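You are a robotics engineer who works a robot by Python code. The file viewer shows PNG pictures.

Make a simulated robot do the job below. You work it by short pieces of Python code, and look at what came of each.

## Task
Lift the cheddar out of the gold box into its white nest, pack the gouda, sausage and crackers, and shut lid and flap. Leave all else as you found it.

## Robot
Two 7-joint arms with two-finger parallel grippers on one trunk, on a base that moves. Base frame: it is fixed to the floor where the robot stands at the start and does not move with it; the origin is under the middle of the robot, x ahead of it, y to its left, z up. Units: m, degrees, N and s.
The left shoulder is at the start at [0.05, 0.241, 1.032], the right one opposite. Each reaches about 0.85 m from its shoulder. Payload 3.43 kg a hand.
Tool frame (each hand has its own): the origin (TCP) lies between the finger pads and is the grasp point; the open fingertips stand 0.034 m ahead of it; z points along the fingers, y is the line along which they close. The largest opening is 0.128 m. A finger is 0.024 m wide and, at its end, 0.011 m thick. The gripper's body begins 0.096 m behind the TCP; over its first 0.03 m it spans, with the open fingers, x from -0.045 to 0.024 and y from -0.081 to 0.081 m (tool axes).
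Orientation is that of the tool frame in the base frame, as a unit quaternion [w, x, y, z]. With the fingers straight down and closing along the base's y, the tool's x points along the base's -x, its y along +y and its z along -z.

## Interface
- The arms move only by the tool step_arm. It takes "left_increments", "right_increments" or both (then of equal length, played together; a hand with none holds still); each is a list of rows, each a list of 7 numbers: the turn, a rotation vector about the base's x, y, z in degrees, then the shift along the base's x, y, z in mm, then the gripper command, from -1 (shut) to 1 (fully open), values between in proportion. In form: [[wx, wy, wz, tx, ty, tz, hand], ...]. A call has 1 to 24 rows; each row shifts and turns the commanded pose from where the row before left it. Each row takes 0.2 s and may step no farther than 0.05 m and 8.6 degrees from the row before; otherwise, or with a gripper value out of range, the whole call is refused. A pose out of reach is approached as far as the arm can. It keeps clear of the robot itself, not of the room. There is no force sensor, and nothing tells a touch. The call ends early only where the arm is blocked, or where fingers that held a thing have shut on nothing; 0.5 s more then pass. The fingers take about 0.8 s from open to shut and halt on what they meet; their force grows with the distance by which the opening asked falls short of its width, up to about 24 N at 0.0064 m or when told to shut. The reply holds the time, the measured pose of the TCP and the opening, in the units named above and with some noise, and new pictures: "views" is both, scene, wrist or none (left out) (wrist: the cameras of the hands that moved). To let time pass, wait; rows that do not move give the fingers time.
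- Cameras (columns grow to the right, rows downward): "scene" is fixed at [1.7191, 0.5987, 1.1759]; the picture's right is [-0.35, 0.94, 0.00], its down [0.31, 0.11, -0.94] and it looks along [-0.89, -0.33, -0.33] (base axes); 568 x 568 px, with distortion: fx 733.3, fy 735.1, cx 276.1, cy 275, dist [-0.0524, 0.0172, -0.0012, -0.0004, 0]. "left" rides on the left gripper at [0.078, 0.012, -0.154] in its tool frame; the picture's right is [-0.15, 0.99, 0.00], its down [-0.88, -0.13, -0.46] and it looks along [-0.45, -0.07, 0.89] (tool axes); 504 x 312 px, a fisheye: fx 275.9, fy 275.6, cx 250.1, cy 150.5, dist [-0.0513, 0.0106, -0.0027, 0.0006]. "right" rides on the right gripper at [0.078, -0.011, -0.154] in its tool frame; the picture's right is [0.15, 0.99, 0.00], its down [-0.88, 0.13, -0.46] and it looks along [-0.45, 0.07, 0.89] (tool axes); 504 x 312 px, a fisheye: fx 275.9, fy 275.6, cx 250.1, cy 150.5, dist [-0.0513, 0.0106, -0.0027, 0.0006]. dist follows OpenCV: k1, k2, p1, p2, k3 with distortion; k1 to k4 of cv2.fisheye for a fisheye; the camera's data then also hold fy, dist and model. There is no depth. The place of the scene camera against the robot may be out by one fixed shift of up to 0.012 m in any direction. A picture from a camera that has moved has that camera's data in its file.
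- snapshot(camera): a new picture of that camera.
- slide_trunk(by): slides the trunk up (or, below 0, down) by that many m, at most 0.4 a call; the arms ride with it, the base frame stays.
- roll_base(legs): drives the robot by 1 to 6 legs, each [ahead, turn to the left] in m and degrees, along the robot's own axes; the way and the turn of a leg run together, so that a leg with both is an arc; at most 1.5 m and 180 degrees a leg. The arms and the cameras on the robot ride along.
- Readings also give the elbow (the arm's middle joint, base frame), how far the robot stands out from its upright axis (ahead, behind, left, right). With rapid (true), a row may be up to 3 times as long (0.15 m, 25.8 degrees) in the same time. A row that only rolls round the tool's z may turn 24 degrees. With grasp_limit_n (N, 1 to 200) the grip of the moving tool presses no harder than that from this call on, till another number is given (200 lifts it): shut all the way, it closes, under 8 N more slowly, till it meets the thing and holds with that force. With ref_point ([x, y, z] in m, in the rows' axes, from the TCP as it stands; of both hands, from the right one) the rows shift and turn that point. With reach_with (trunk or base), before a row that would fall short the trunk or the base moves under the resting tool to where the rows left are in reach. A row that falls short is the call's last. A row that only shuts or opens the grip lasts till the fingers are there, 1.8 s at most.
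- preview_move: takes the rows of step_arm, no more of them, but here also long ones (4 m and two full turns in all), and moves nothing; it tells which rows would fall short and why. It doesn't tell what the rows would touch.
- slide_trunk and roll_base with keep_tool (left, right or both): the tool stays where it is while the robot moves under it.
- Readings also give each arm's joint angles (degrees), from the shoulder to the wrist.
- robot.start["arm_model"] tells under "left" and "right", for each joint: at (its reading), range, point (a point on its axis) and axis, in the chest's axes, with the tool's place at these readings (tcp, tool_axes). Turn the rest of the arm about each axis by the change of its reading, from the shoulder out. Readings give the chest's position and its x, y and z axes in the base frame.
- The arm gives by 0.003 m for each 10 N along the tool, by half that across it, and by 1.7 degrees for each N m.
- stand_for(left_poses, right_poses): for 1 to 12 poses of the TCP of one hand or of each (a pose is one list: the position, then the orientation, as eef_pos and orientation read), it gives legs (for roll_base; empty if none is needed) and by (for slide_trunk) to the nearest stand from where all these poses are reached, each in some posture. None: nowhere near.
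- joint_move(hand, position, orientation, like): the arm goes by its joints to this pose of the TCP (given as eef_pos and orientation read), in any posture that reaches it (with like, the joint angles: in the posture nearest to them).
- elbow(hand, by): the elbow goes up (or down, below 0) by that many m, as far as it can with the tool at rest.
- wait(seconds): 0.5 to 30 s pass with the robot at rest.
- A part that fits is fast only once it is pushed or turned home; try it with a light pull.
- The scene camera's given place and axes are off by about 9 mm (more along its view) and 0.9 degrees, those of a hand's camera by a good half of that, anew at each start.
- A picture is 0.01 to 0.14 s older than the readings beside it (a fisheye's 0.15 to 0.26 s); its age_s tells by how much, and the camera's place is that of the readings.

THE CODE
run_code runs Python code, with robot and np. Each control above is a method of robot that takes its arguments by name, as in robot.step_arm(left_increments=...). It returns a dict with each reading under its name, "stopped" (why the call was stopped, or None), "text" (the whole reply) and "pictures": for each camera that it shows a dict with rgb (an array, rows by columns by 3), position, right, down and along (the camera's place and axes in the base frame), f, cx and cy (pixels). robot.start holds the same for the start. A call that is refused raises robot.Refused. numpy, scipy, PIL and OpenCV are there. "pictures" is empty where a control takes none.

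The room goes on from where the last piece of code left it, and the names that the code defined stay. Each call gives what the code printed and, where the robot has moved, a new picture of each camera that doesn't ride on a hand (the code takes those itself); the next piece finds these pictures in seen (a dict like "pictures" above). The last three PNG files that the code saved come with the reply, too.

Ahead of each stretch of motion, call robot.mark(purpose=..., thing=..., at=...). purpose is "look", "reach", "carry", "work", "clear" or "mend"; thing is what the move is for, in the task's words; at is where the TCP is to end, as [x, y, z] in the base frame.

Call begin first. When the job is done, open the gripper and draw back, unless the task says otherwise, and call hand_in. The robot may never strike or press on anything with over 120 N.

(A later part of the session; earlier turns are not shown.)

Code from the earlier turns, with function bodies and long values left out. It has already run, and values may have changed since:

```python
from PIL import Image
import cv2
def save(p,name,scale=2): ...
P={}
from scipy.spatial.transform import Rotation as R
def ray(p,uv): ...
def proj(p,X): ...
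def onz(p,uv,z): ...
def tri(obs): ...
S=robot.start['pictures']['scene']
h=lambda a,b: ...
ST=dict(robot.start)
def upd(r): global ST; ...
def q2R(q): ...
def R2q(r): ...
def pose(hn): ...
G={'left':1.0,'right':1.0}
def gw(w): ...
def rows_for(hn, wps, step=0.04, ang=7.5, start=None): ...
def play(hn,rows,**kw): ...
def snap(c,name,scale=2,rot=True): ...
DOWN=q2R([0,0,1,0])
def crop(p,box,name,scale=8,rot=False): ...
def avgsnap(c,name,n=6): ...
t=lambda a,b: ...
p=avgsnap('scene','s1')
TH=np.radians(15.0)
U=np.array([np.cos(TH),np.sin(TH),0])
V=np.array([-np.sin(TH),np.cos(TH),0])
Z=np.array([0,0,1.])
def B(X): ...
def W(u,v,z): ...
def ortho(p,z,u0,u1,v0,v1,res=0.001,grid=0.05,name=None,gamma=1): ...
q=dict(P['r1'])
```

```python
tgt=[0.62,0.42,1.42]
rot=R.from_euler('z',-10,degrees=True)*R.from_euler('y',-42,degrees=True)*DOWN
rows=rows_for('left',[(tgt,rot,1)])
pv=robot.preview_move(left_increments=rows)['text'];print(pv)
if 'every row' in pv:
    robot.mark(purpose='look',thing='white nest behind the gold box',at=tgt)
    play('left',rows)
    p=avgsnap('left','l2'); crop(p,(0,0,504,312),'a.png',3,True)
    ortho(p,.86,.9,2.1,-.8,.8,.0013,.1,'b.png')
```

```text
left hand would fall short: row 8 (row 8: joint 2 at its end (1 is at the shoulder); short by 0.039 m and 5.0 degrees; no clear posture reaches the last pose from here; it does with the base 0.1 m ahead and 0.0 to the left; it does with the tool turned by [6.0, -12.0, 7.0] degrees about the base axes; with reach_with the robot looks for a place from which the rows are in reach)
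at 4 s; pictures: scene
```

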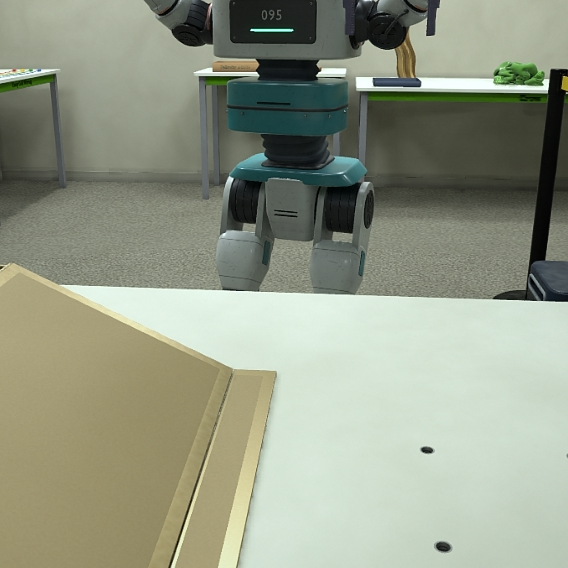

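```python
tgt=[0.60,0.41,1.40]
rot=R.from_euler('z',-5,degrees=True)*R.from_euler('y',-47,degrees=True)*DOWN
rows=rows_for('left',[(tgt,rot,1)])
pv=robot.preview_move(left_increments=rows)['text'];print(pv)
if 'every row' in pv:
    robot.mark(purpose='look',thing='white nest behind the gold box',at=tgt)
    play('left',rows)
    p=avgsnap('left','l2'); crop(p,(0,0,504,312),'a.png',3,True)
    ortho(p,.86,.9,2.1,-.8,.8,.0013,.1,'b.png')
```

```text
every row is in reach
left [0.5977, 0.41, 1.4017] [0.398, 0.042, 0.916, -0.016] w 0.1283 j [-29.7, 139.3, 55.2, 51.4, 118.3, -76.6, 0.1] t 5.8
at 6 s; pictures: scene, a.png, b.png
```

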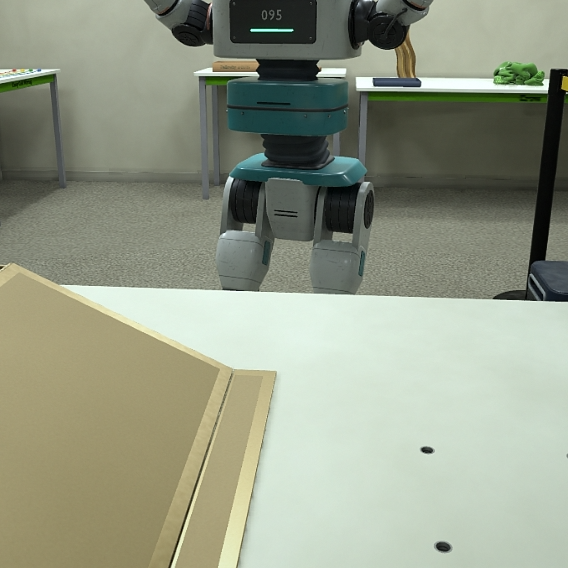

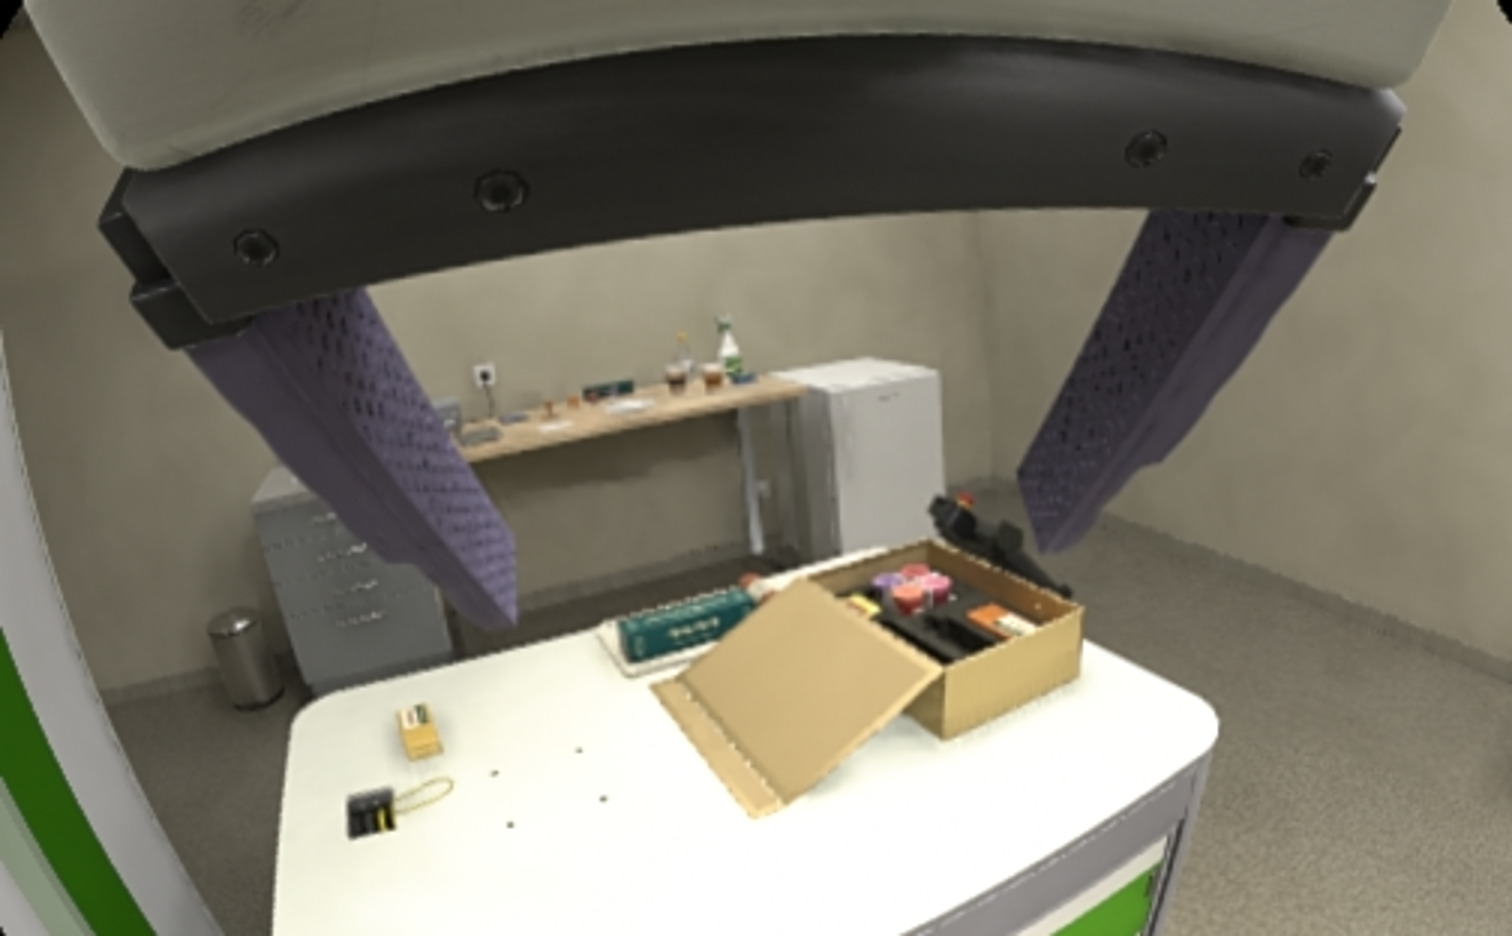

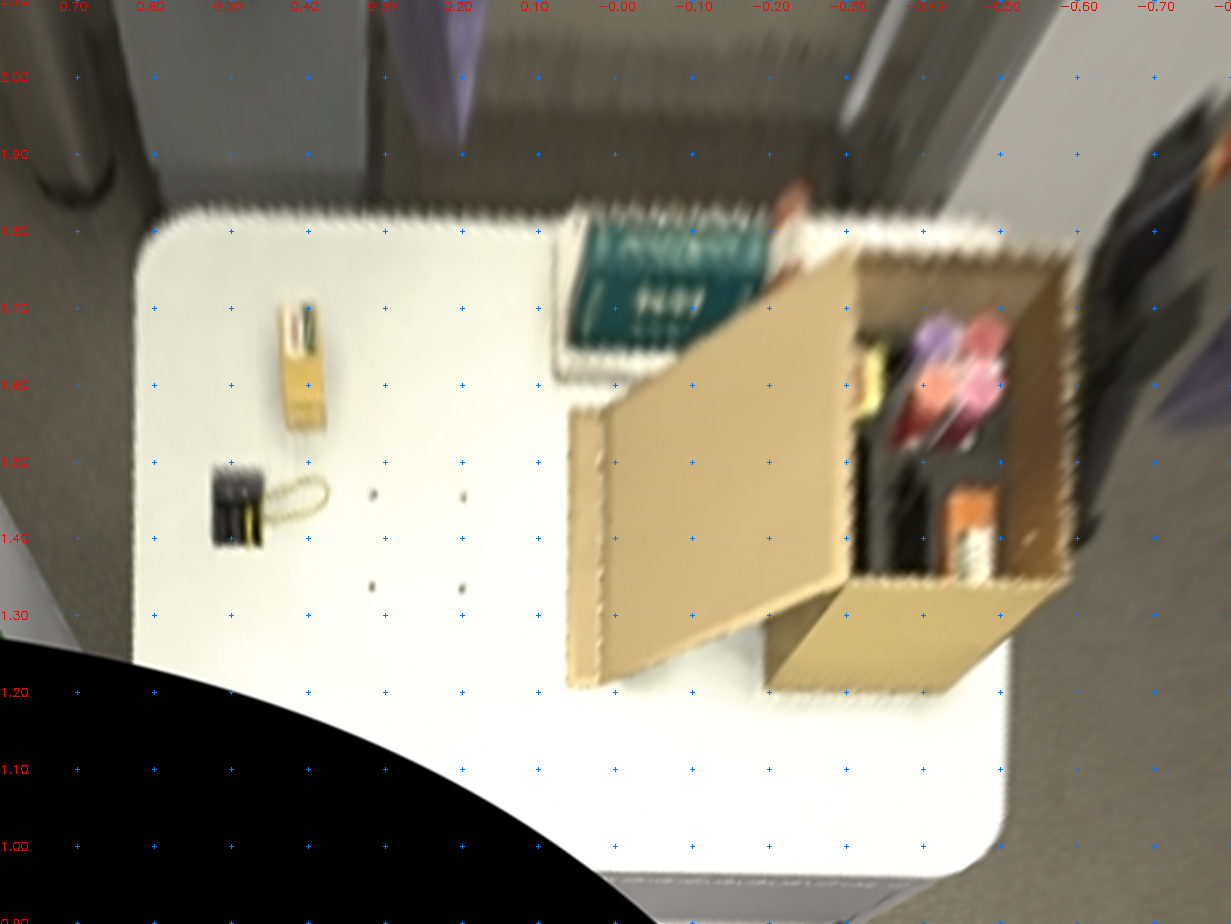

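```python
def rc(a,b,box=(0,0,504,312),s=3):
    # pixel in a 180-rotated crop -> raw pixel
    w=(box[2]-box[0])*s;hh=(box[3]-box[1])*s
    return (box[0]+(w-1-a+.5)/s-.5, box[1]+(hh-1-b+.5)/s-.5)
r1,l2=P['r1'],P['l2']
for n,a,b in [('estop',(845,390),(964,498)),('pend low',(945,558),(1066,592)),('pend top',(813,405),(932,510)),('box nr top',(801,503),(1082,606)),('box nr bot',(795,580),(1078,678)),('box nl bot',(600,580),(945,738)),('box fr top',(762,410),(932,541)),('box fl top',(606,404),(806,578)),('hole',(324,526),(603,798)),('hole2',(349,490),(578,750)),('hole3',(252,523),(510,824)),('fridge tr',(1032,314),(938,373)),('fridge tl',(908,308),(836,392)),('desk r',(882,290),(806,390)),('flapc',(394,574),(755,818))]:
    X,e=tri([(r1,rc(*a)),(l2,rc(*b))]); print(n,B(X),e)
for a in [(1200,545),(1500,815),(1000,492),(1060,452)]: print('floor r',B(onz(r1,rc(*a),0)))
for a in [(1120,535),(1500,700),(1000,490),(320,700),(455,665),(250,705)]: print('floor l',B(onz(l2,rc(*a),0)))
print(B(onz(P['l1'],rc(1508,480),0)))
crop(l2,(135,60,315,160),'a.png',8,True)
crop(l2,(340,25,400,90),'b.png',12,True)
crop(r1,(175,50,255,195),'c.png',7,True)
```

```text
estop [ 1.6494 -0.5893  0.9741] [np.float64(0.2), np.float64(0.2)]
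pend low [ 1.5865 -0.8057  0.7123] [np.float64(3.9), np.float64(3.5)]
pend top [ 1.6987 -0.5511  0.9385] [np.float64(1.6), np.float64(1.5)]
box nr top [ 1.1986 -0.4243  0.9703] [np.float64(0.4), np.float64(0.4)]
box nr bot [ 1.2034 -0.4298  0.8608] [np.float64(1.5), np.float64(1.3)]
box nl bot [ 1.2048 -0.1969  0.862 ] [np.float64(0.1), np.float64(0.1)]
box fr top [ 1.5391 -0.4307  0.9665] [np.float64(0.5), np.float64(0.5)]
box fl top [ 1.5332 -0.1944  0.9711] [np.float64(0.1), np.float64(0.1)]
hole [1.3411 0.1995 0.8524] [np.float64(0.8), np.float64(0.8)]
hole2 [1.4615 0.1988 0.8526] [np.float64(0.7), np.float64(0.7)]
hole3 [1.3411 0.3181 0.8529] [np.float64(1.1), np.float64(1.2)]
fridge tr [ 3.3    -1.8121  0.8558] [np.float64(0.2), np.float64(0.2)]
fridge tl [ 3.2047 -1.2441  0.8599] [np.float64(1.5), np.float64(1.4)]
desk r [ 3.2788 -1.1572  0.8902] [np.float64(0.1), np.float64(0.1)]
flapc [1.2101 0.0594 0.8567] [np.float64(0.2), np.float64(0.2)]
floor r [ 2.9368 -2.7444  0.    ]
floor r [ 1.0011 -2.8446  0.    ]
floor r [ 3.469  -1.9202  0.    ]
floor r [ 4.0344 -2.5504  0.    ]
floor l [ 2.9313 -2.6017  0.    ]
floor l [ 0.847  -2.4068  0.    ]
floor l [ 3.886  -2.6583  0.    ]
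floor l [3.6644 0.9629 0.    ]
floor l [3.6773 0.3534 0.    ]
floor l [3.7768 1.3116 0.    ]
[ 0.2651 -1.9623  0.    ]
at 6 s; pictures: a.png, b.png, c.png
```

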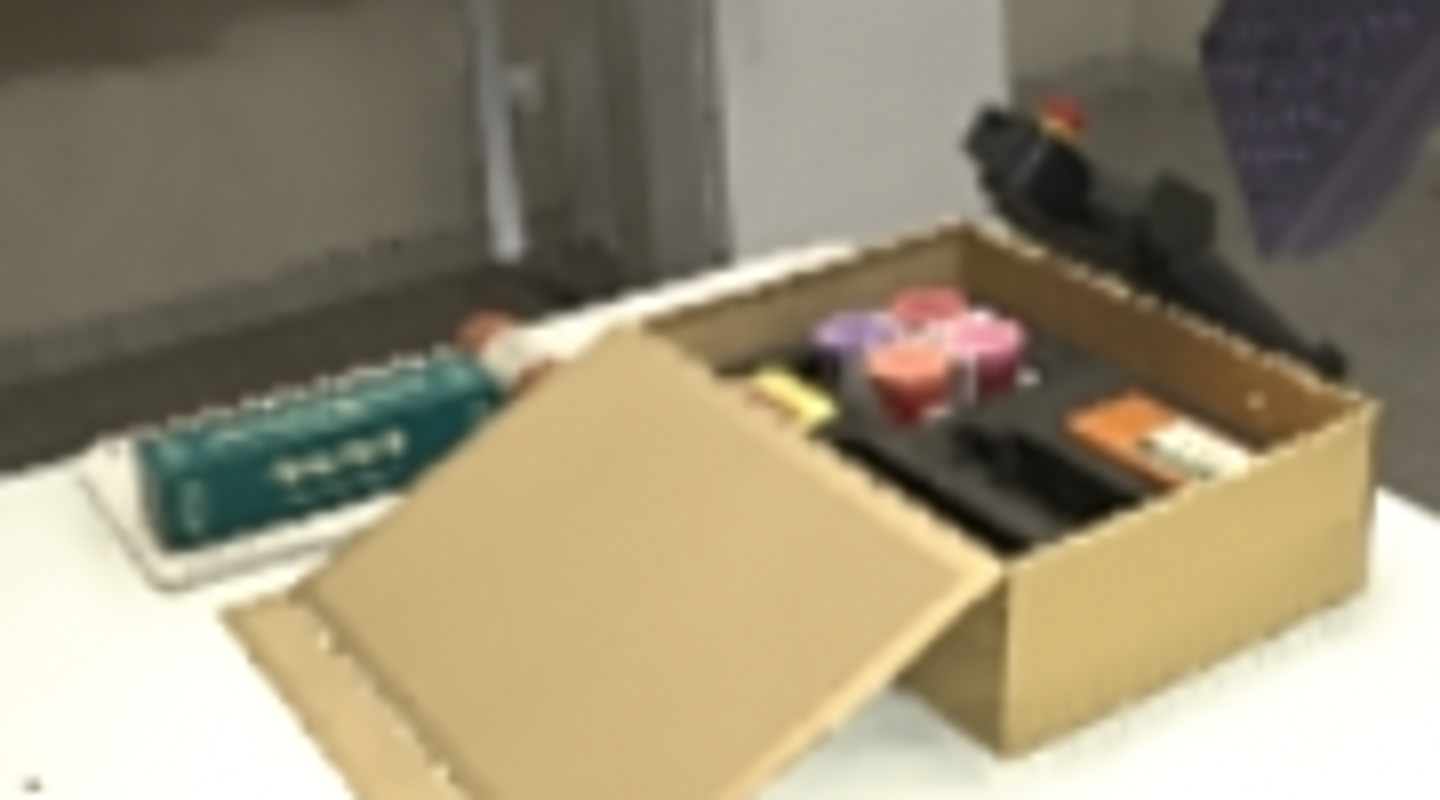

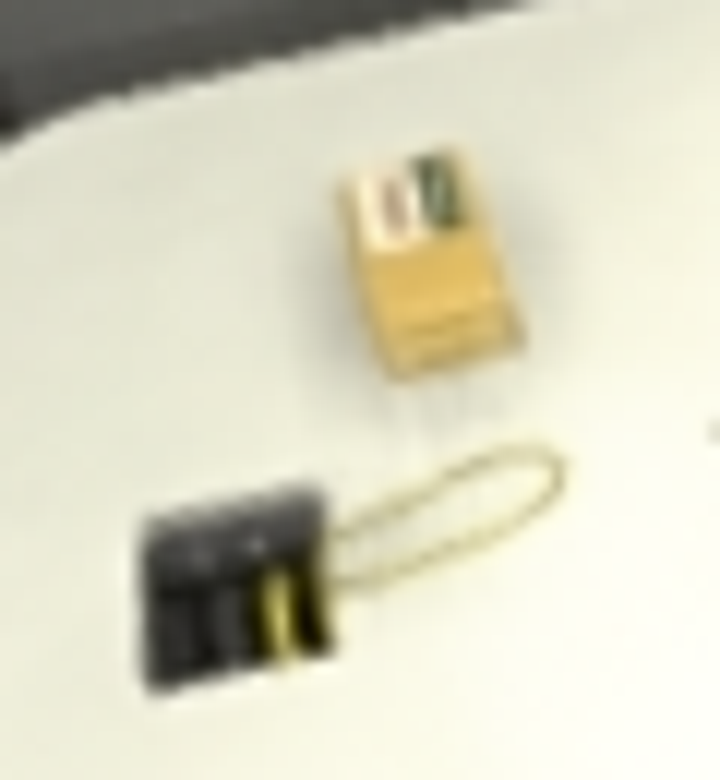

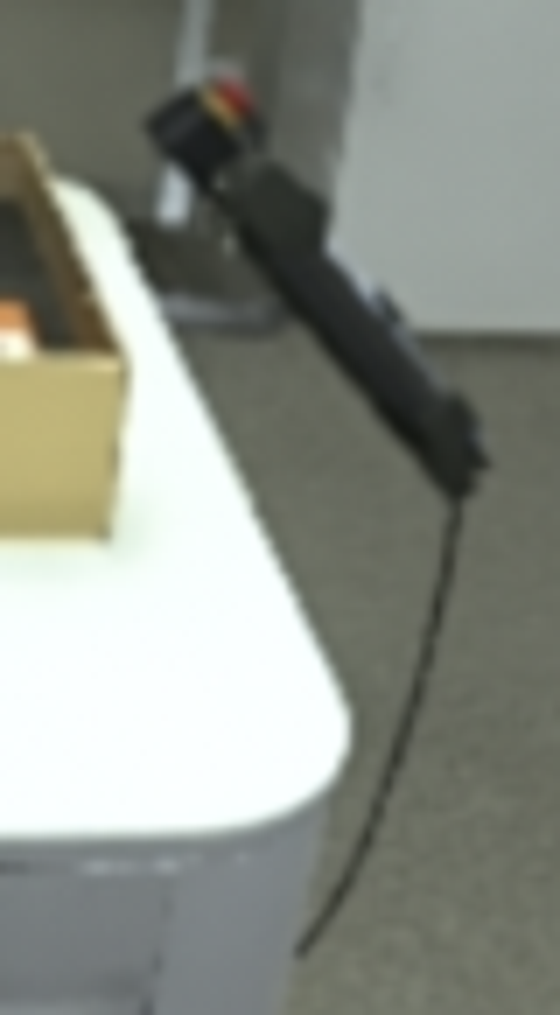

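```python
from scipy.optimize import least_squares
AM=robot.start['arm_model']
def rodr(a,t):
    K=np.array([[0,-a[2],a[1]],[a[2],0,-a[0]],[-a[1],a[0],0]]); return np.eye(3)+np.sin(t)*K+(1-np.cos(t))*K@K
def fk(hn,q):
    m=AM[hn]; Rm=np.eye(3); t=np.zeros(3); pts=[]
    for i in range(7):
        a=np.array(m['axis'][i]);a=a/np.linalg.norm(a); p=np.array(m['point'][i]); pts.append(Rm@p+t)
        Ri=rodr(a,np.radians(q[i]-m['at'][i])); t=t+Rm@(p-Ri@p); Rm=Rm@Ri
    return Rm@np.array(m['tcp'])+t, Rm@np.array(m['tool_axes']).T, np.array(pts)
for hn in ['left','right']:
    p,Rm,pts=fk(hn,ST[hn+'_joint angles']); print(p+ST['chest position'],ST[hn+'_eef_pos'],R2q(R.from_matrix(Rm)))
    print(np.linalg.norm(pts[3]-pts[1]),np.linalg.norm(pts[5]-pts[3]),np.linalg.norm(p-pts[5]))
    for e in [2,20,40,144]:
        q=list(ST[hn+'_joint angles']);q[3]=e;_,_,pp=fk(hn,q);print(e,np.linalg.norm(pp[5]-pp[1]),end='; ')
    print(); print(fk(hn,[0,0,0,0,0,0,0]))
print({k:ST[k] for k in ['stands out','chest position','trunk travel left (down, up)','left_elbow','right_elbow']})
for z in [0,.1,.2,.3,.5]: print(z,onz(P['left0'],h(175,18),z),onz(P['left0'],h(220,2),z),onz(P['left0'],h(155,2),z))
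crop(P['left0'],(40,0,200,50),'a.png',8,True)
```

```text
[0.5992 0.4104 1.4013] [0.5977, 0.41, 1.4017] [0.39847195094717885, 0.042463378245741874, 0.9160667496779514, -0.015449140778093168]
0.3107003880304603 0.3006087128617208 0.23600008255277566
2 0.61060917076796; 20 0.6076678811029913; 40 0.5868714010808181; 144 0.22664402574535963; 
(array([ 0.0501,  0.241 , -0.846 ]), array([[-1.    , -0.0001,  0.0001],
       [-0.0001,  1.    ,  0.0001],
       [-0.0001,  0.0001, -1.    ]]), array([[ 0.05  ,  0.1767,  0.    ],
       [ 0.05  ,  0.2411,  0.    ],
       [ 0.05  ,  0.241 , -0.0931],
       [ 0.07  ,  0.241 , -0.3101],
       [ 0.05  ,  0.241 , -0.4061],
       [ 0.05  ,  0.2409, -0.61  ],
       [ 0.0501,  0.241 , -0.665 ]]))
[ 0.5598 -0.1003  1.2904] [0.5608, -0.1008, 1.2917] [0.34227120927084287, -0.0009263525582491652, 0.9396007399709914, -0.00010305909980983163]
0.3106322675144777 0.3006255172255837 0.23600027534774087
2 0.6105483674968578; 20 0.6076384548305355; 40 0.5868775706643469; 144 0.22680604652419364; 
(array([ 0.0499, -0.2411, -0.8459]), array([[-1.    , -0.0001,  0.    ],
       [-0.0001,  1.    ,  0.    ],
       [-0.    ,  0.    , -1.    ]]), array([[ 0.05  , -0.1768,  0.    ],
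       [ 0.05  , -0.2412,  0.    ],
       [ 0.05  , -0.2411, -0.093 ],
       [ 0.07  , -0.2411, -0.31  ],
       [ 0.05  , -0.2411, -0.406 ],
       [ 0.05  , -0.2411, -0.6099],
       [ 0.0499, -0.2411, -0.6649]]))
{'stands out': [0.638, 0.28, 0.502, 0.41], 'chest position': [0.0004, 0.0002, 1.1804], 'trunk travel left (down, up)': [-0.353, 0.048], 'left_elbow': [0.1828, 0.4318, 1.3891], 'right_elbow': [0.2782, -0.3506, 1.3643]}
0 [ 0.1065 -0.4148  0.    ] [ 0.1138 -0.2802  0.    ] [ 0.0402 -0.4686  0.    ]
0.1 [ 0.1286 -0.352   0.1   ] [ 0.1353 -0.2286  0.1   ] [ 0.0678 -0.4013  0.1   ]
0.2 [ 0.1508 -0.2892  0.2   ] [ 0.1568 -0.1771  0.2   ] [ 0.0955 -0.3341  0.2   ]
0.3 [ 0.1729 -0.2264  0.3   ] [ 0.1783 -0.1255  0.3   ] [ 0.1231 -0.2668  0.3   ]
0.5 [ 0.2171 -0.1008  0.5   ] [ 0.2214 -0.0223  0.5   ] [ 0.1784 -0.1322  0.5   ]
at 6 s; pictures: a.png
```

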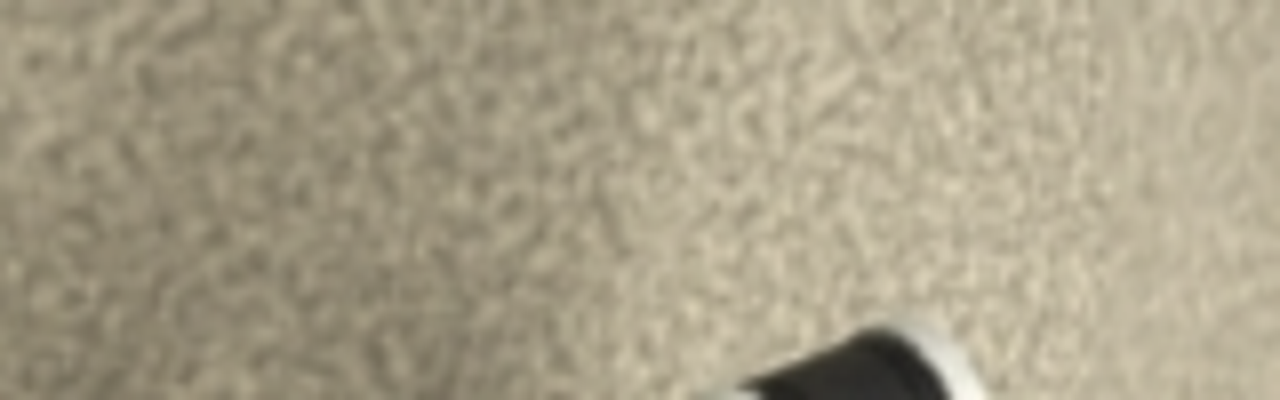

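```python
def bpose():
    x,y,hd=ST['robot x, y, heading']; b=B([x,y,0]); return np.array([b[0],b[1],hd-15.0])
def sim(s,legs):
    u,v,hd=s; out=[]
    for d,a in legs:
        h0=np.radians(hd);h1=np.radians(hd+a)
        if abs(a)<1e-6: u+=d*np.cos(h0);v+=d*np.sin(h0)
        else: r=d/np.radians(a);u+=r*(np.sin(h1)-np.sin(h0));v-=r*(np.cos(h1)-np.cos(h0))
        hd+=a; out.append([u,v,hd])
    return np.array(out)
def ride(hn,s1):
    s0=bpose(); p=B(ST[hn+'_eef_pos']); a=np.radians(s1[2]-s0[2]); d=p[:2]-s0[:2]
    return [float(x) for x in W(s1[0]+d[0]*np.cos(a)-d[1]*np.sin(a),s1[1]+d[0]*np.sin(a)+d[1]*np.cos(a),p[2])]
legs=[[0.4,-60],[0.35,0],[1.31,75],[0.35,0]]
s=sim(bpose(),legs);print(s)
robot.mark(purpose='reach',thing='cheddar in the gold box',at=ride('left',s[-1]))
r=upd(robot.roll_base(legs=legs));print(r['text']);print(bpose())
p=avgsnap('left','l3'); crop(p,(0,0,504,312),'a.png',3,True)
p=avgsnap('right','r3'); crop(p,(0,0,504,312),'b.png',2,True)
```

```text
[[  0.2706  -0.2692 -74.9   ]
 [  0.3617  -0.6071 -74.9   ]
 [  1.3297  -1.3472   0.1   ]
 [  1.6797  -1.3466   0.1   ]]
time_s: 19.2
left_eef_pos: [2.4672, -0.2906, 1.4015]
left_orientation: [0.397, -0.089, 0.913, 0.042]
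left_grip_width: 0.1283
left_joint angles: [-29.6, 139.2, 55.1, 51.7, 118.2, -76.5, 0.3]
left_elbow: [2.0601, -0.3901, 1.3893]
right_eef_pos: [2.5729, -0.7909, 1.2907]
right_orientation: [0.341, -0.134, 0.929, 0.049]
right_grip_width: 0.1282
right_joint angles: [128.9, 24.1, -89.7, 83.8, -91.2, 89.6, -120.4]
right_elbow: [2.373, -1.1107, 1.3652]
trunk travel left (down, up): [-0.352, 0.049]
robot x, y, heading: [2.0063, -0.855, 16.6]
stands out: [0.638, 0.28, 0.502, 0.41]
chest position: [2.0078, -0.8521, 1.1814]
chest axes: [[0.9595, 0.2819, -0.0006], [-0.2819, 0.9595, 0.0], [0.0005, 0.0002, 1.0]]
cut short: leg 3
[ 1.7166 -1.3451  1.6   ]
at 19 s; pictures: scene, a.png, b.png
```

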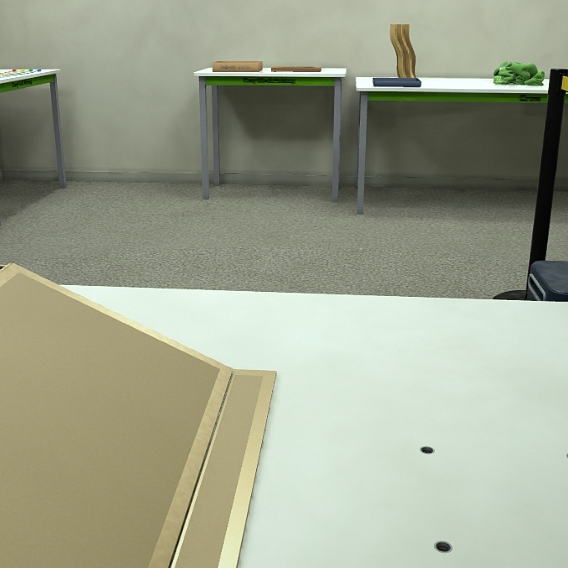

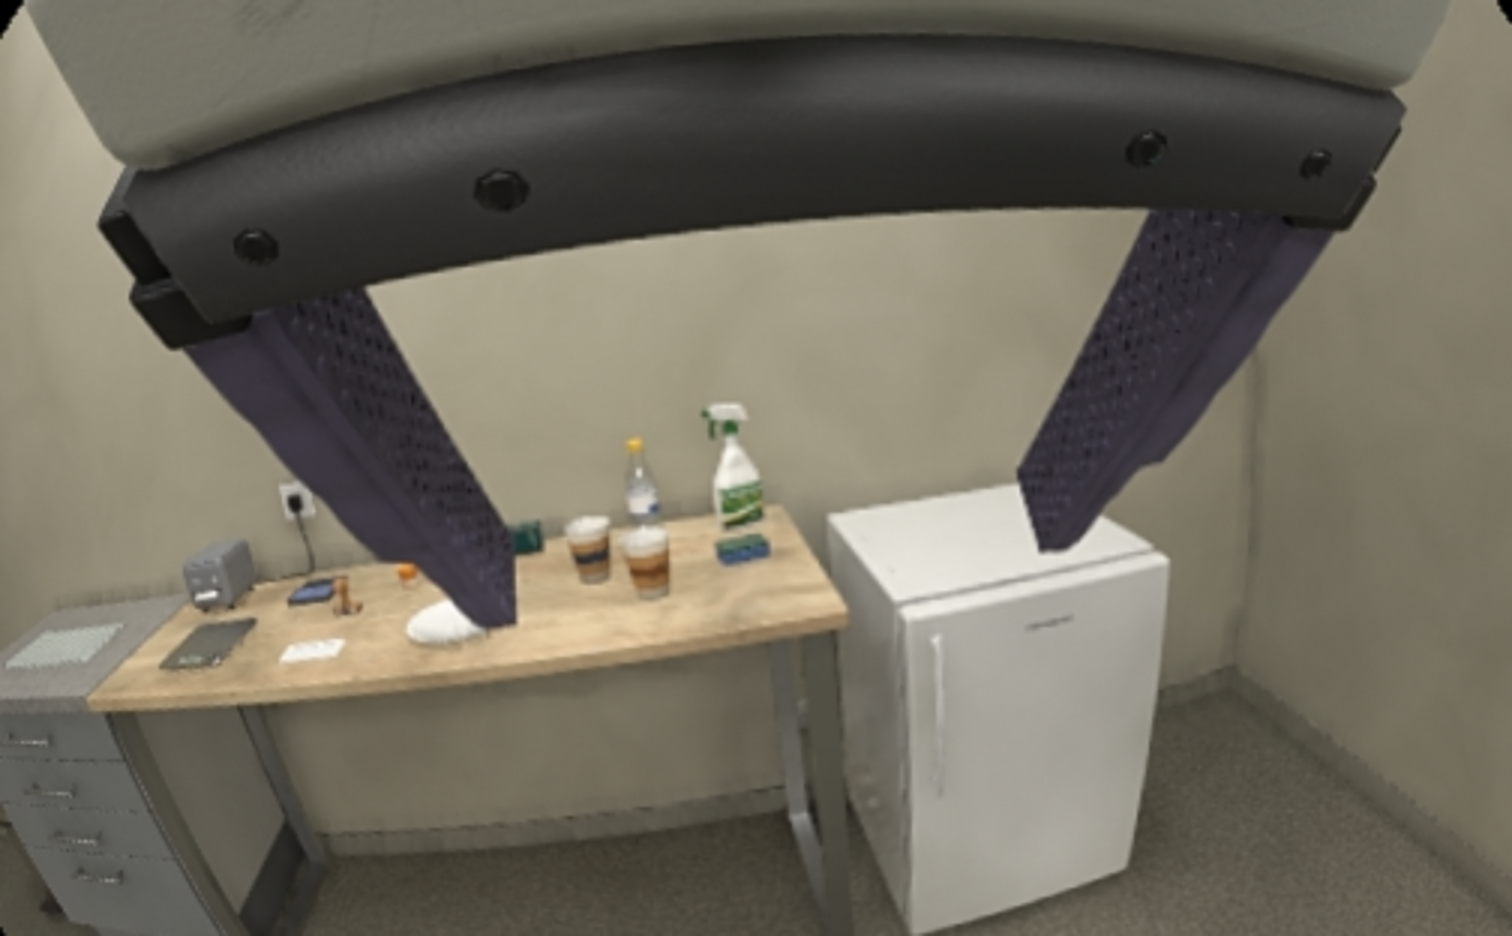

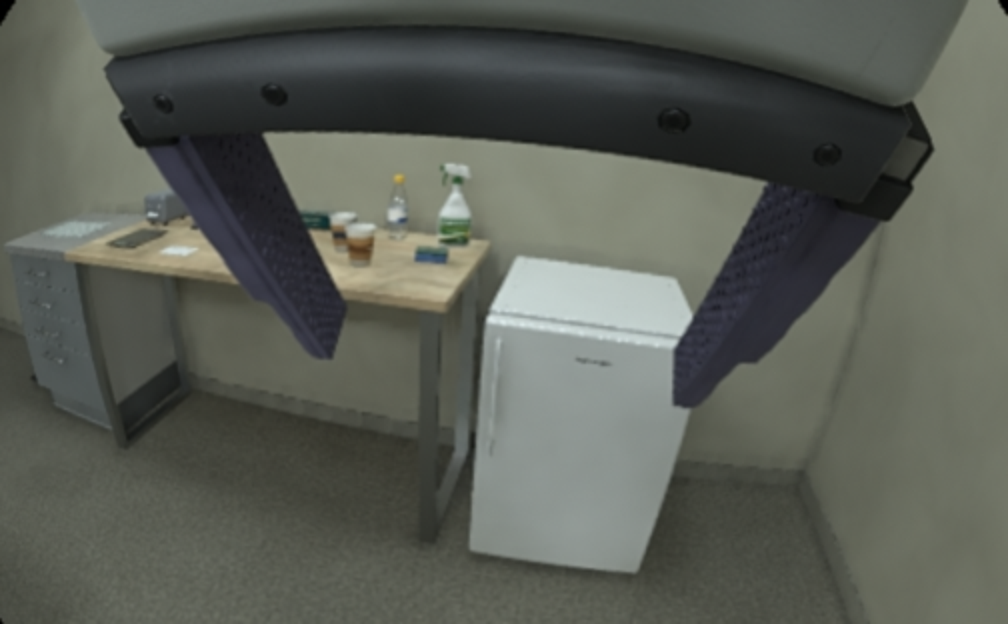

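```python
print(r['stopped'])
X,e=tri([(P['l3'],rc(847,612)),(P['r3'],rc(447,304,s=2))]);print(B(X),e)
X,e=tri([(P['l3'],rc(90,698)),(P['r3'],rc(66,255,s=2))]);print(B(X),e)
legs=[[1.45,88.4],[0.32,65]]
s=sim(bpose(),legs);print(s)
if B(X)[0]>3.15:
    robot.mark(purpose='reach',thing='cheddar in the gold box',at=ride('left',s[-1]))
    r=upd(robot.roll_base(legs=legs));print(r['text'][-330:]);print(bpose())
    p=avgsnap('left','l4'); crop(p,(0,0,504,312),'a.png',3,True)
    p=avgsnap('right','r4'); crop(p,(0,0,504,312),'b.png',3,True)
```

```text
None
[ 3.3463 -1.176   0.8597] [np.float64(0.7), np.float64(0.7)]
[3.4171 0.3972 0.8316] [np.float64(0.9), np.float64(0.7)]
[[  2.6302  -0.4057  90.    ]
 [  2.4673  -0.1501 155.    ]]
, -120.3]
right_elbow: [2.2692, 0.9096, 1.3666]
trunk travel left (down, up): [-0.352, 0.049]
robot x, y, heading: [2.4675, 0.5126, 167.9]
stands out: [0.638, 0.28, 0.502, 0.41]
chest position: [2.4648, 0.5118, 1.1812]
chest axes: [[-0.9774, 0.2113, -0.0001], [-0.2113, -0.9774, -0.0002], [-0.0002, -0.0002, 1.0]]
cut short: leg 1
[  2.5161  -0.1435 152.9   ]
at 30 s; pictures: scene, a.png, b.png
```

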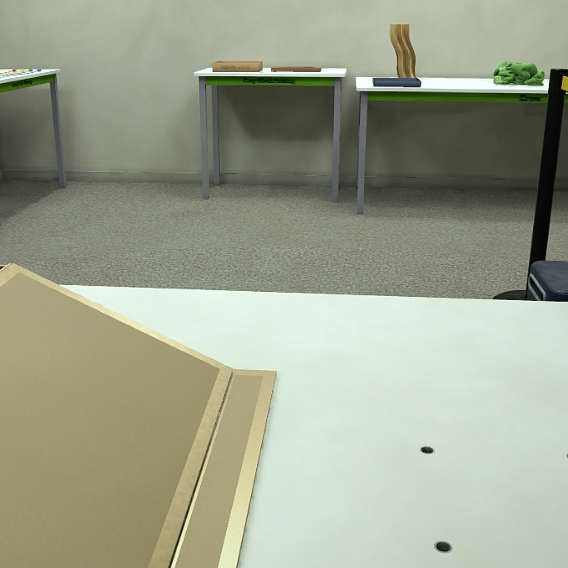

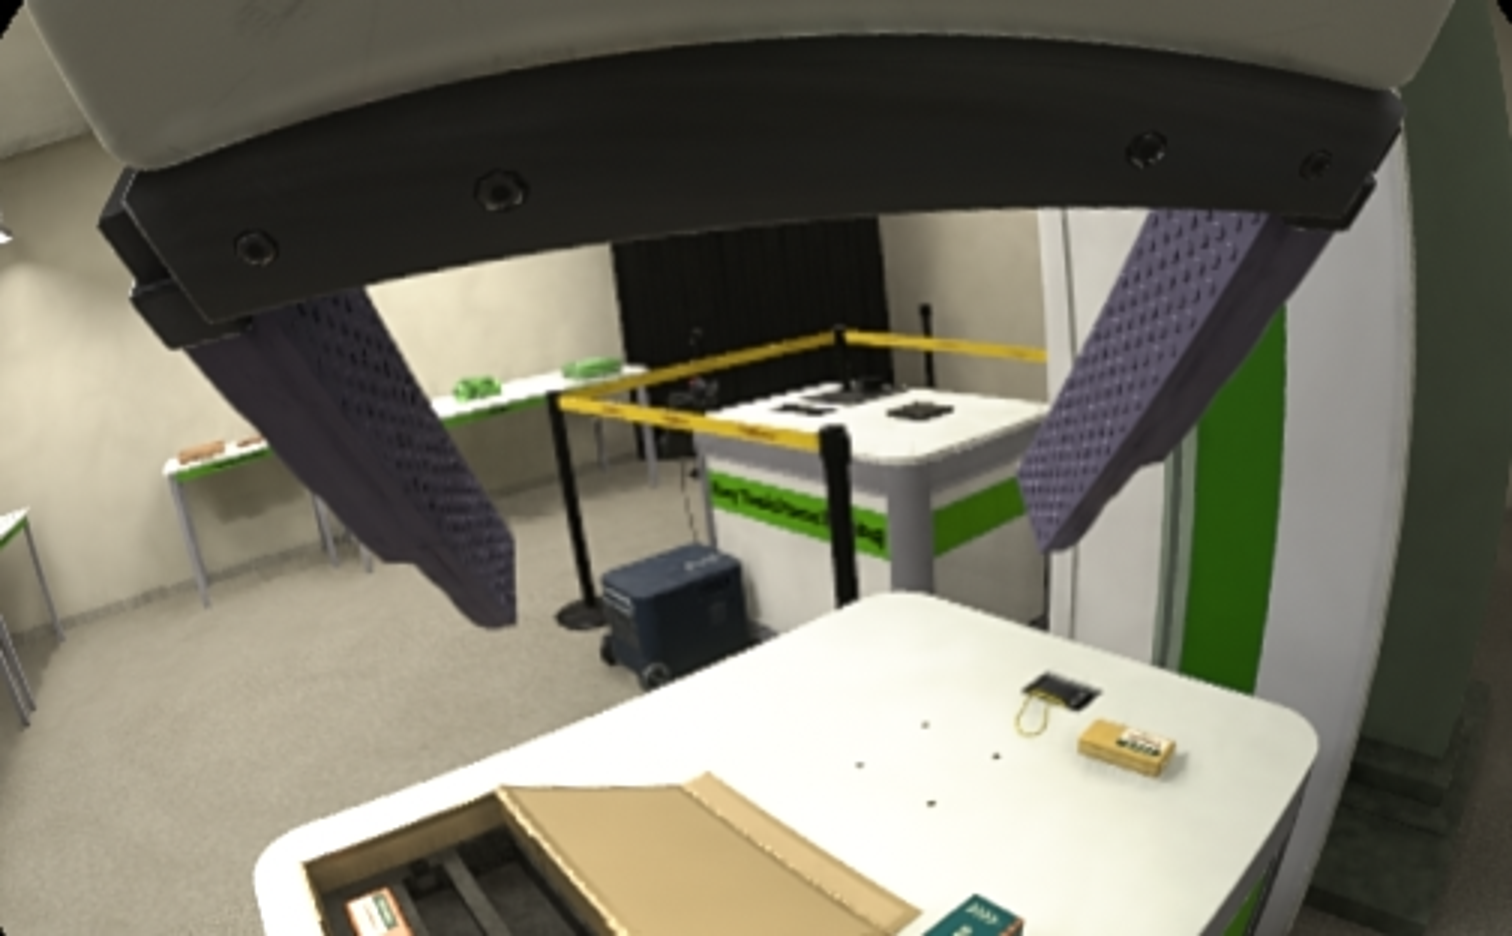

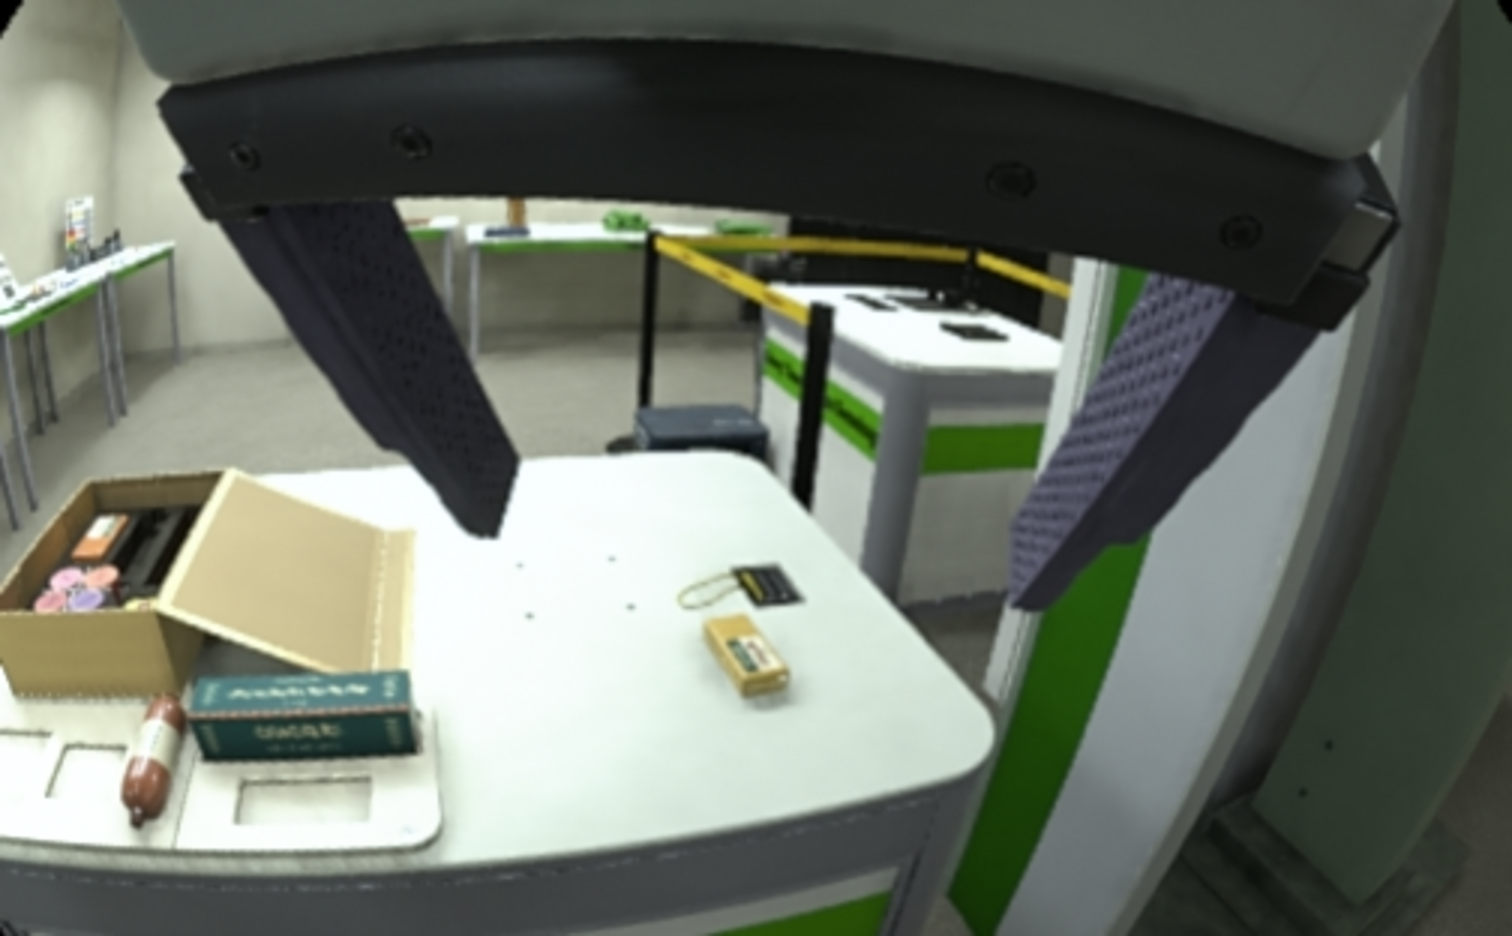

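```python
l4,r4=P['l4'],P['r4']
print(B(l4['position']),B(r4['position']))
for n,a,b in [('hole',(520,565),(859,765)),('hole2',(529,615),(931,803)),('hole3',(612,558),(925,724)),('hole4',(630,606),(996,756)),('box nr top',(88,480),(301,861)),('hinge n',(230,470),(500,787)),('flapc',(416,530),(708,772)),('stanch',(822,308),(835,428))]:
    X,e=tri([(r4,rc(*a)),(l4,rc(*b))]); print(n,B(X),e)
ortho(r4,.86,1.1,1.9,-.55,.7,.001,.05,'a.png')
crop(r4,(345,15,504,165),'b.png',8,True)
crop(l4,(290,0,420,60),'c.png',10,True)
for a in [(1205,825),(1470,855),(1380,935),(950,895)]: print(B(onz(r4,rc(*a),0.0)))
```

```text
[ 1.927  -0.3342  1.4513] [2.2081 0.1402 1.358 ]
hole [1.3144 0.2107 0.8531] [np.float64(1.1), np.float64(1.1)]
hole2 [1.4343 0.2081 0.856 ] [np.float64(1.2), np.float64(1.2)]
hole3 [1.3165 0.3276 0.8541] [np.float64(1.1), np.float64(1.0)]
hole4 [1.4368 0.3234 0.8574] [np.float64(1.3), np.float64(1.2)]
box nr top [ 1.1793 -0.4209  0.951 ] [np.float64(0.4), np.float64(0.5)]
hinge n [ 1.1866 -0.1806  0.9535] [np.float64(0.3), np.float64(0.4)]
flapc [1.1833 0.0772 0.847 ] [np.float64(0.5), np.float64(0.6)]
stanch [0.4271 1.0104 0.9945] [np.float64(0.3), np.float64(0.3)]
[1.4965 1.7606 0.    ]
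[2.1305 2.5136 0.    ]
[2.0824 1.932  0.    ]
[1.3893 1.0172 0.    ]
at 30 s; pictures: a.png, b.png, c.png
```

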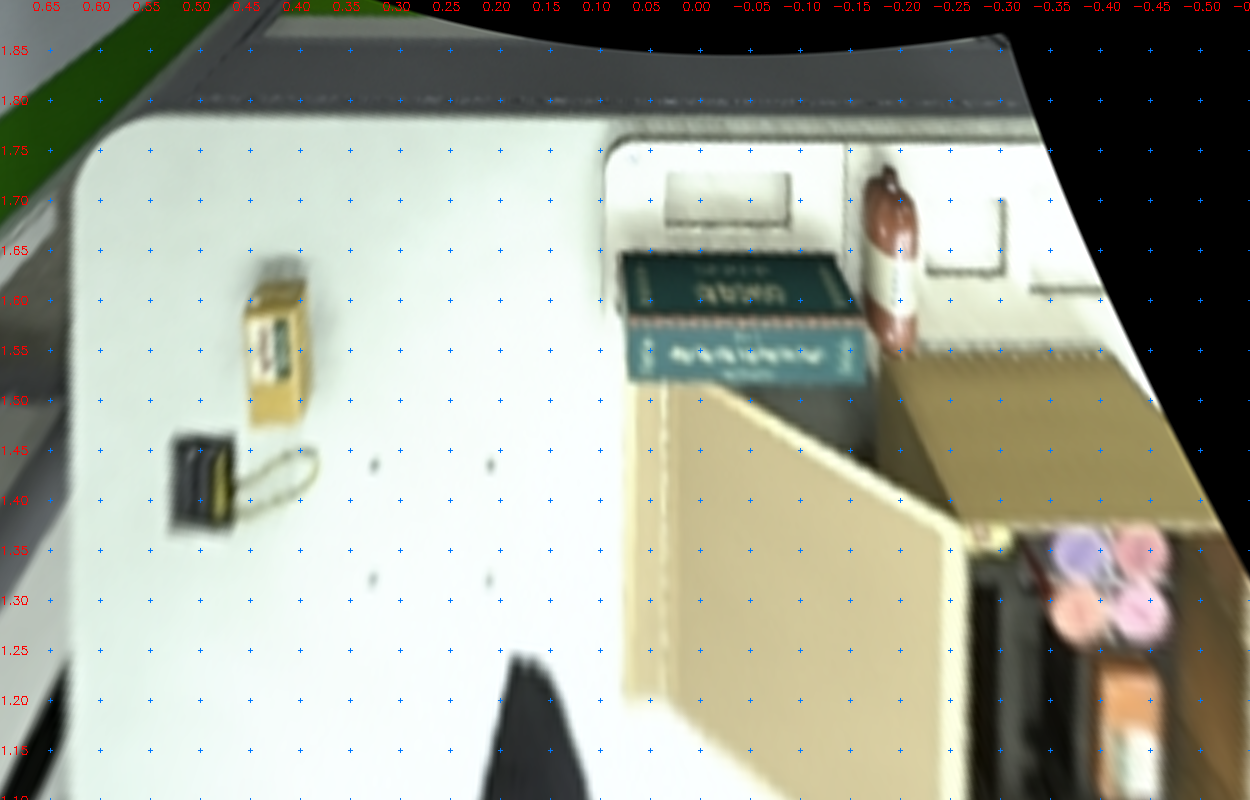

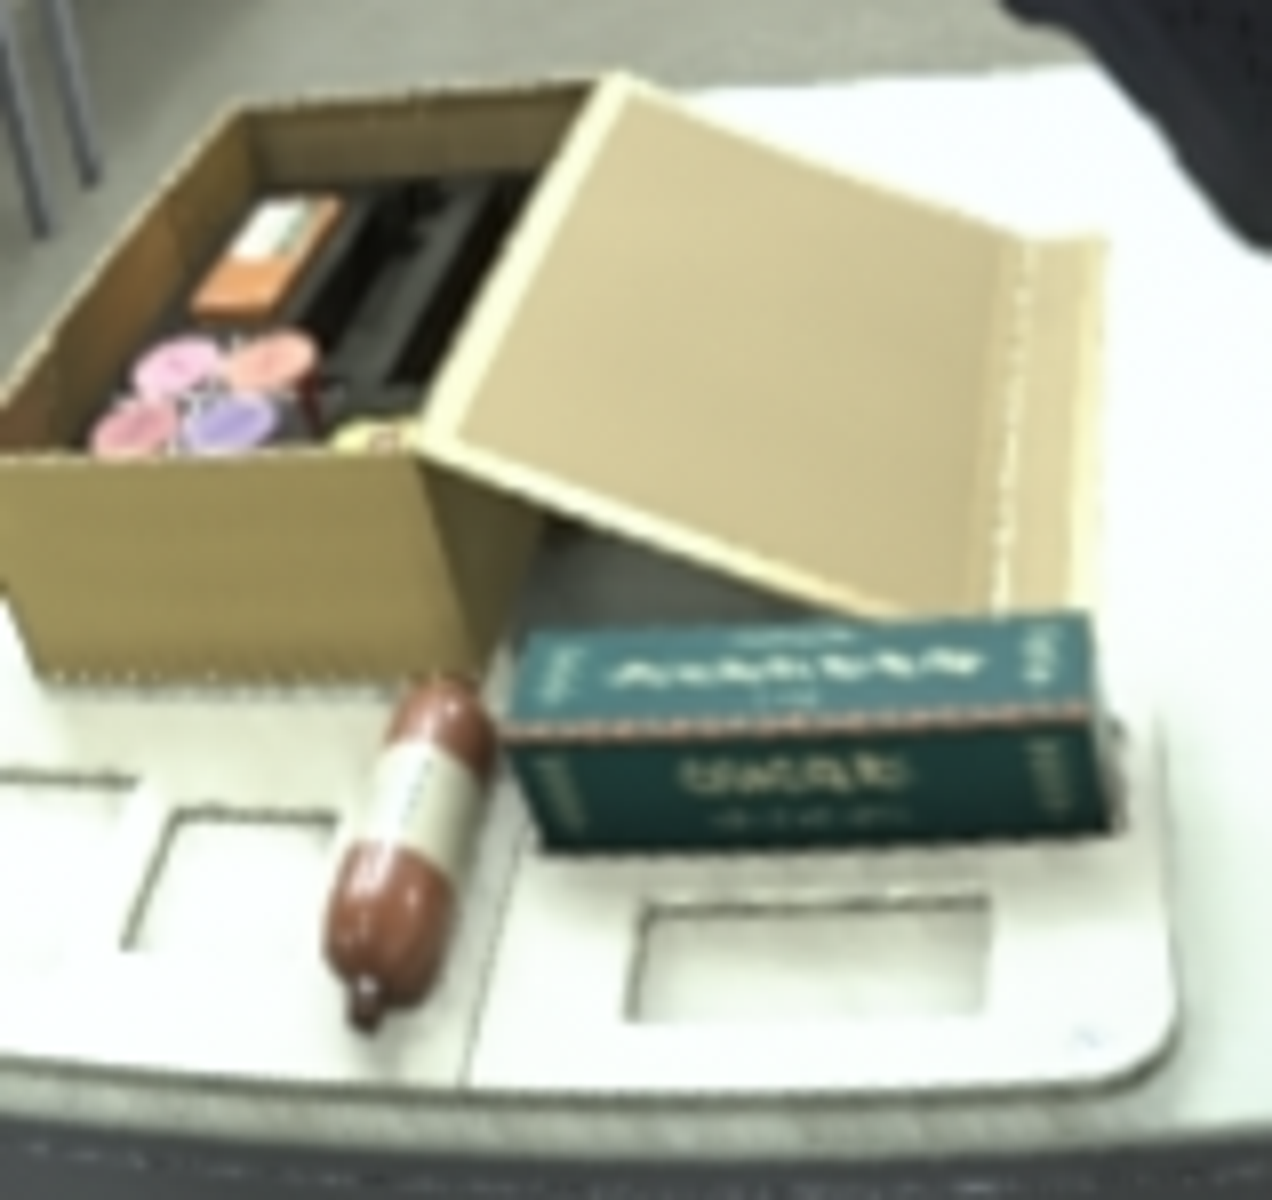

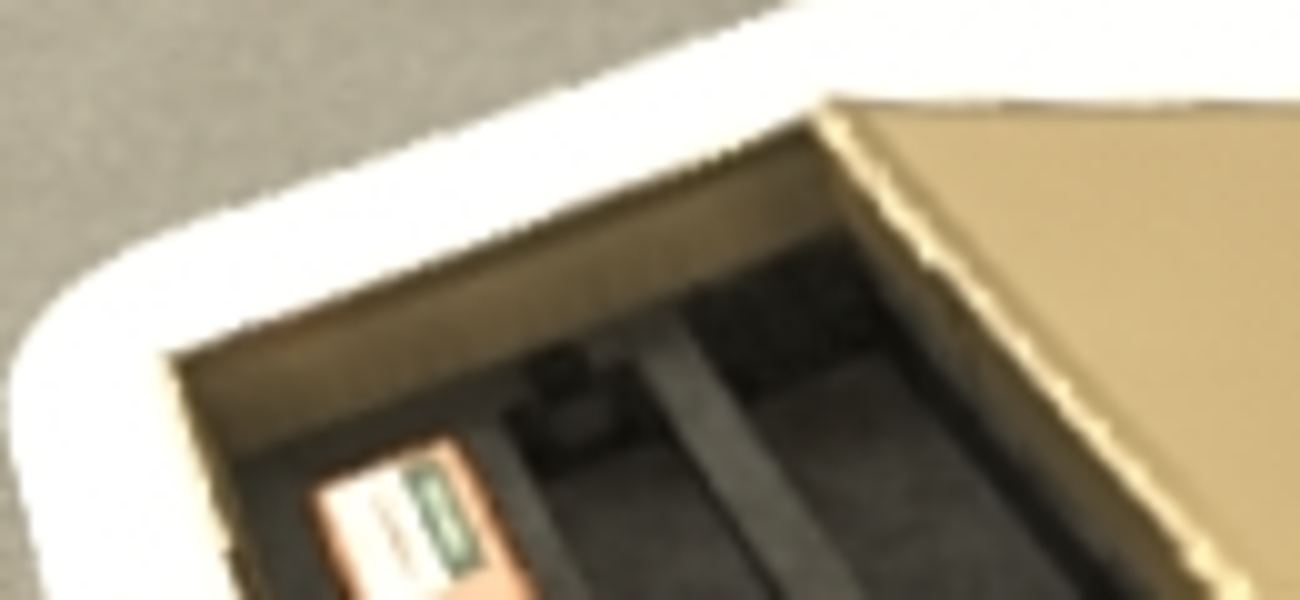

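```python
def ori(yaw,tilt=0,roll=0):
    # yaw: bench heading the camera looks toward; tilt: fingers swung that way; roll about that heading
    return R.from_euler('z',yaw+15,degrees=True)*R.from_euler('x',roll,degrees=True)*R.from_euler('y',-tilt,degrees=True)*DOWN
def rob(x,y,z):
    s=bpose();a=np.radians(s[2]); return W(s[0]+x*np.cos(a)-y*np.sin(a),s[1]+x*np.sin(a)+y*np.cos(a),z)
def line(hn,pos,rot,n,g=None):
    p,r=pose(hn); rv=(rot*r.inv()).as_rotvec(degrees=True)
    return [[*map(float,rv/n),*map(float,(np.array(pos)-p)/n*1000),G[hn] if g is None else g]]*n
def fl(x): return [float(a) for a in x]
tl=W(1.84,-0.32,1.22); tr=rob(0.38,-0.45,1.08)
a=line('left',tl,ori(180,20),12); b=line('right',tr,ori(bpose()[2]+70,0),12)
print(np.array(a[0]),np.array(b[0]))
pv=robot.preview_move(left_increments=a,right_increments=b)['text'];print(pv)
if 'every row' in pv:
    robot.mark(purpose='look',thing='gold box, white nests and the gap to the bench',at=fl(tl))
    r=upd(robot.step_arm(left_increments=a,right_increments=b));print(r['text'])
    p=avgsnap('left','l5'); crop(p,(0,0,504,312),'a.png',3,True)
    p=avgsnap('right','r5'); crop(p,(0,0,504,312),'b.png',3,True)
```

```text
[ -0.016   -2.272    2.6462   5.5105  -5.7974 -15.1417   1.    ] [  1.3883  -3.28     5.5796  20.8726  25.2631 -17.5      1.    ]
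right hand would fall short: row 7, 8, 9, 10, 11, 12 (row 7: joint 7 at its end (1 is at the shoulder); short by 0.021 m and 4.0 degrees; another posture of the arm reaches the last pose; with reach_with the robot looks for a place from which the rows are in reach)
at 30 s; pictures: scene
```

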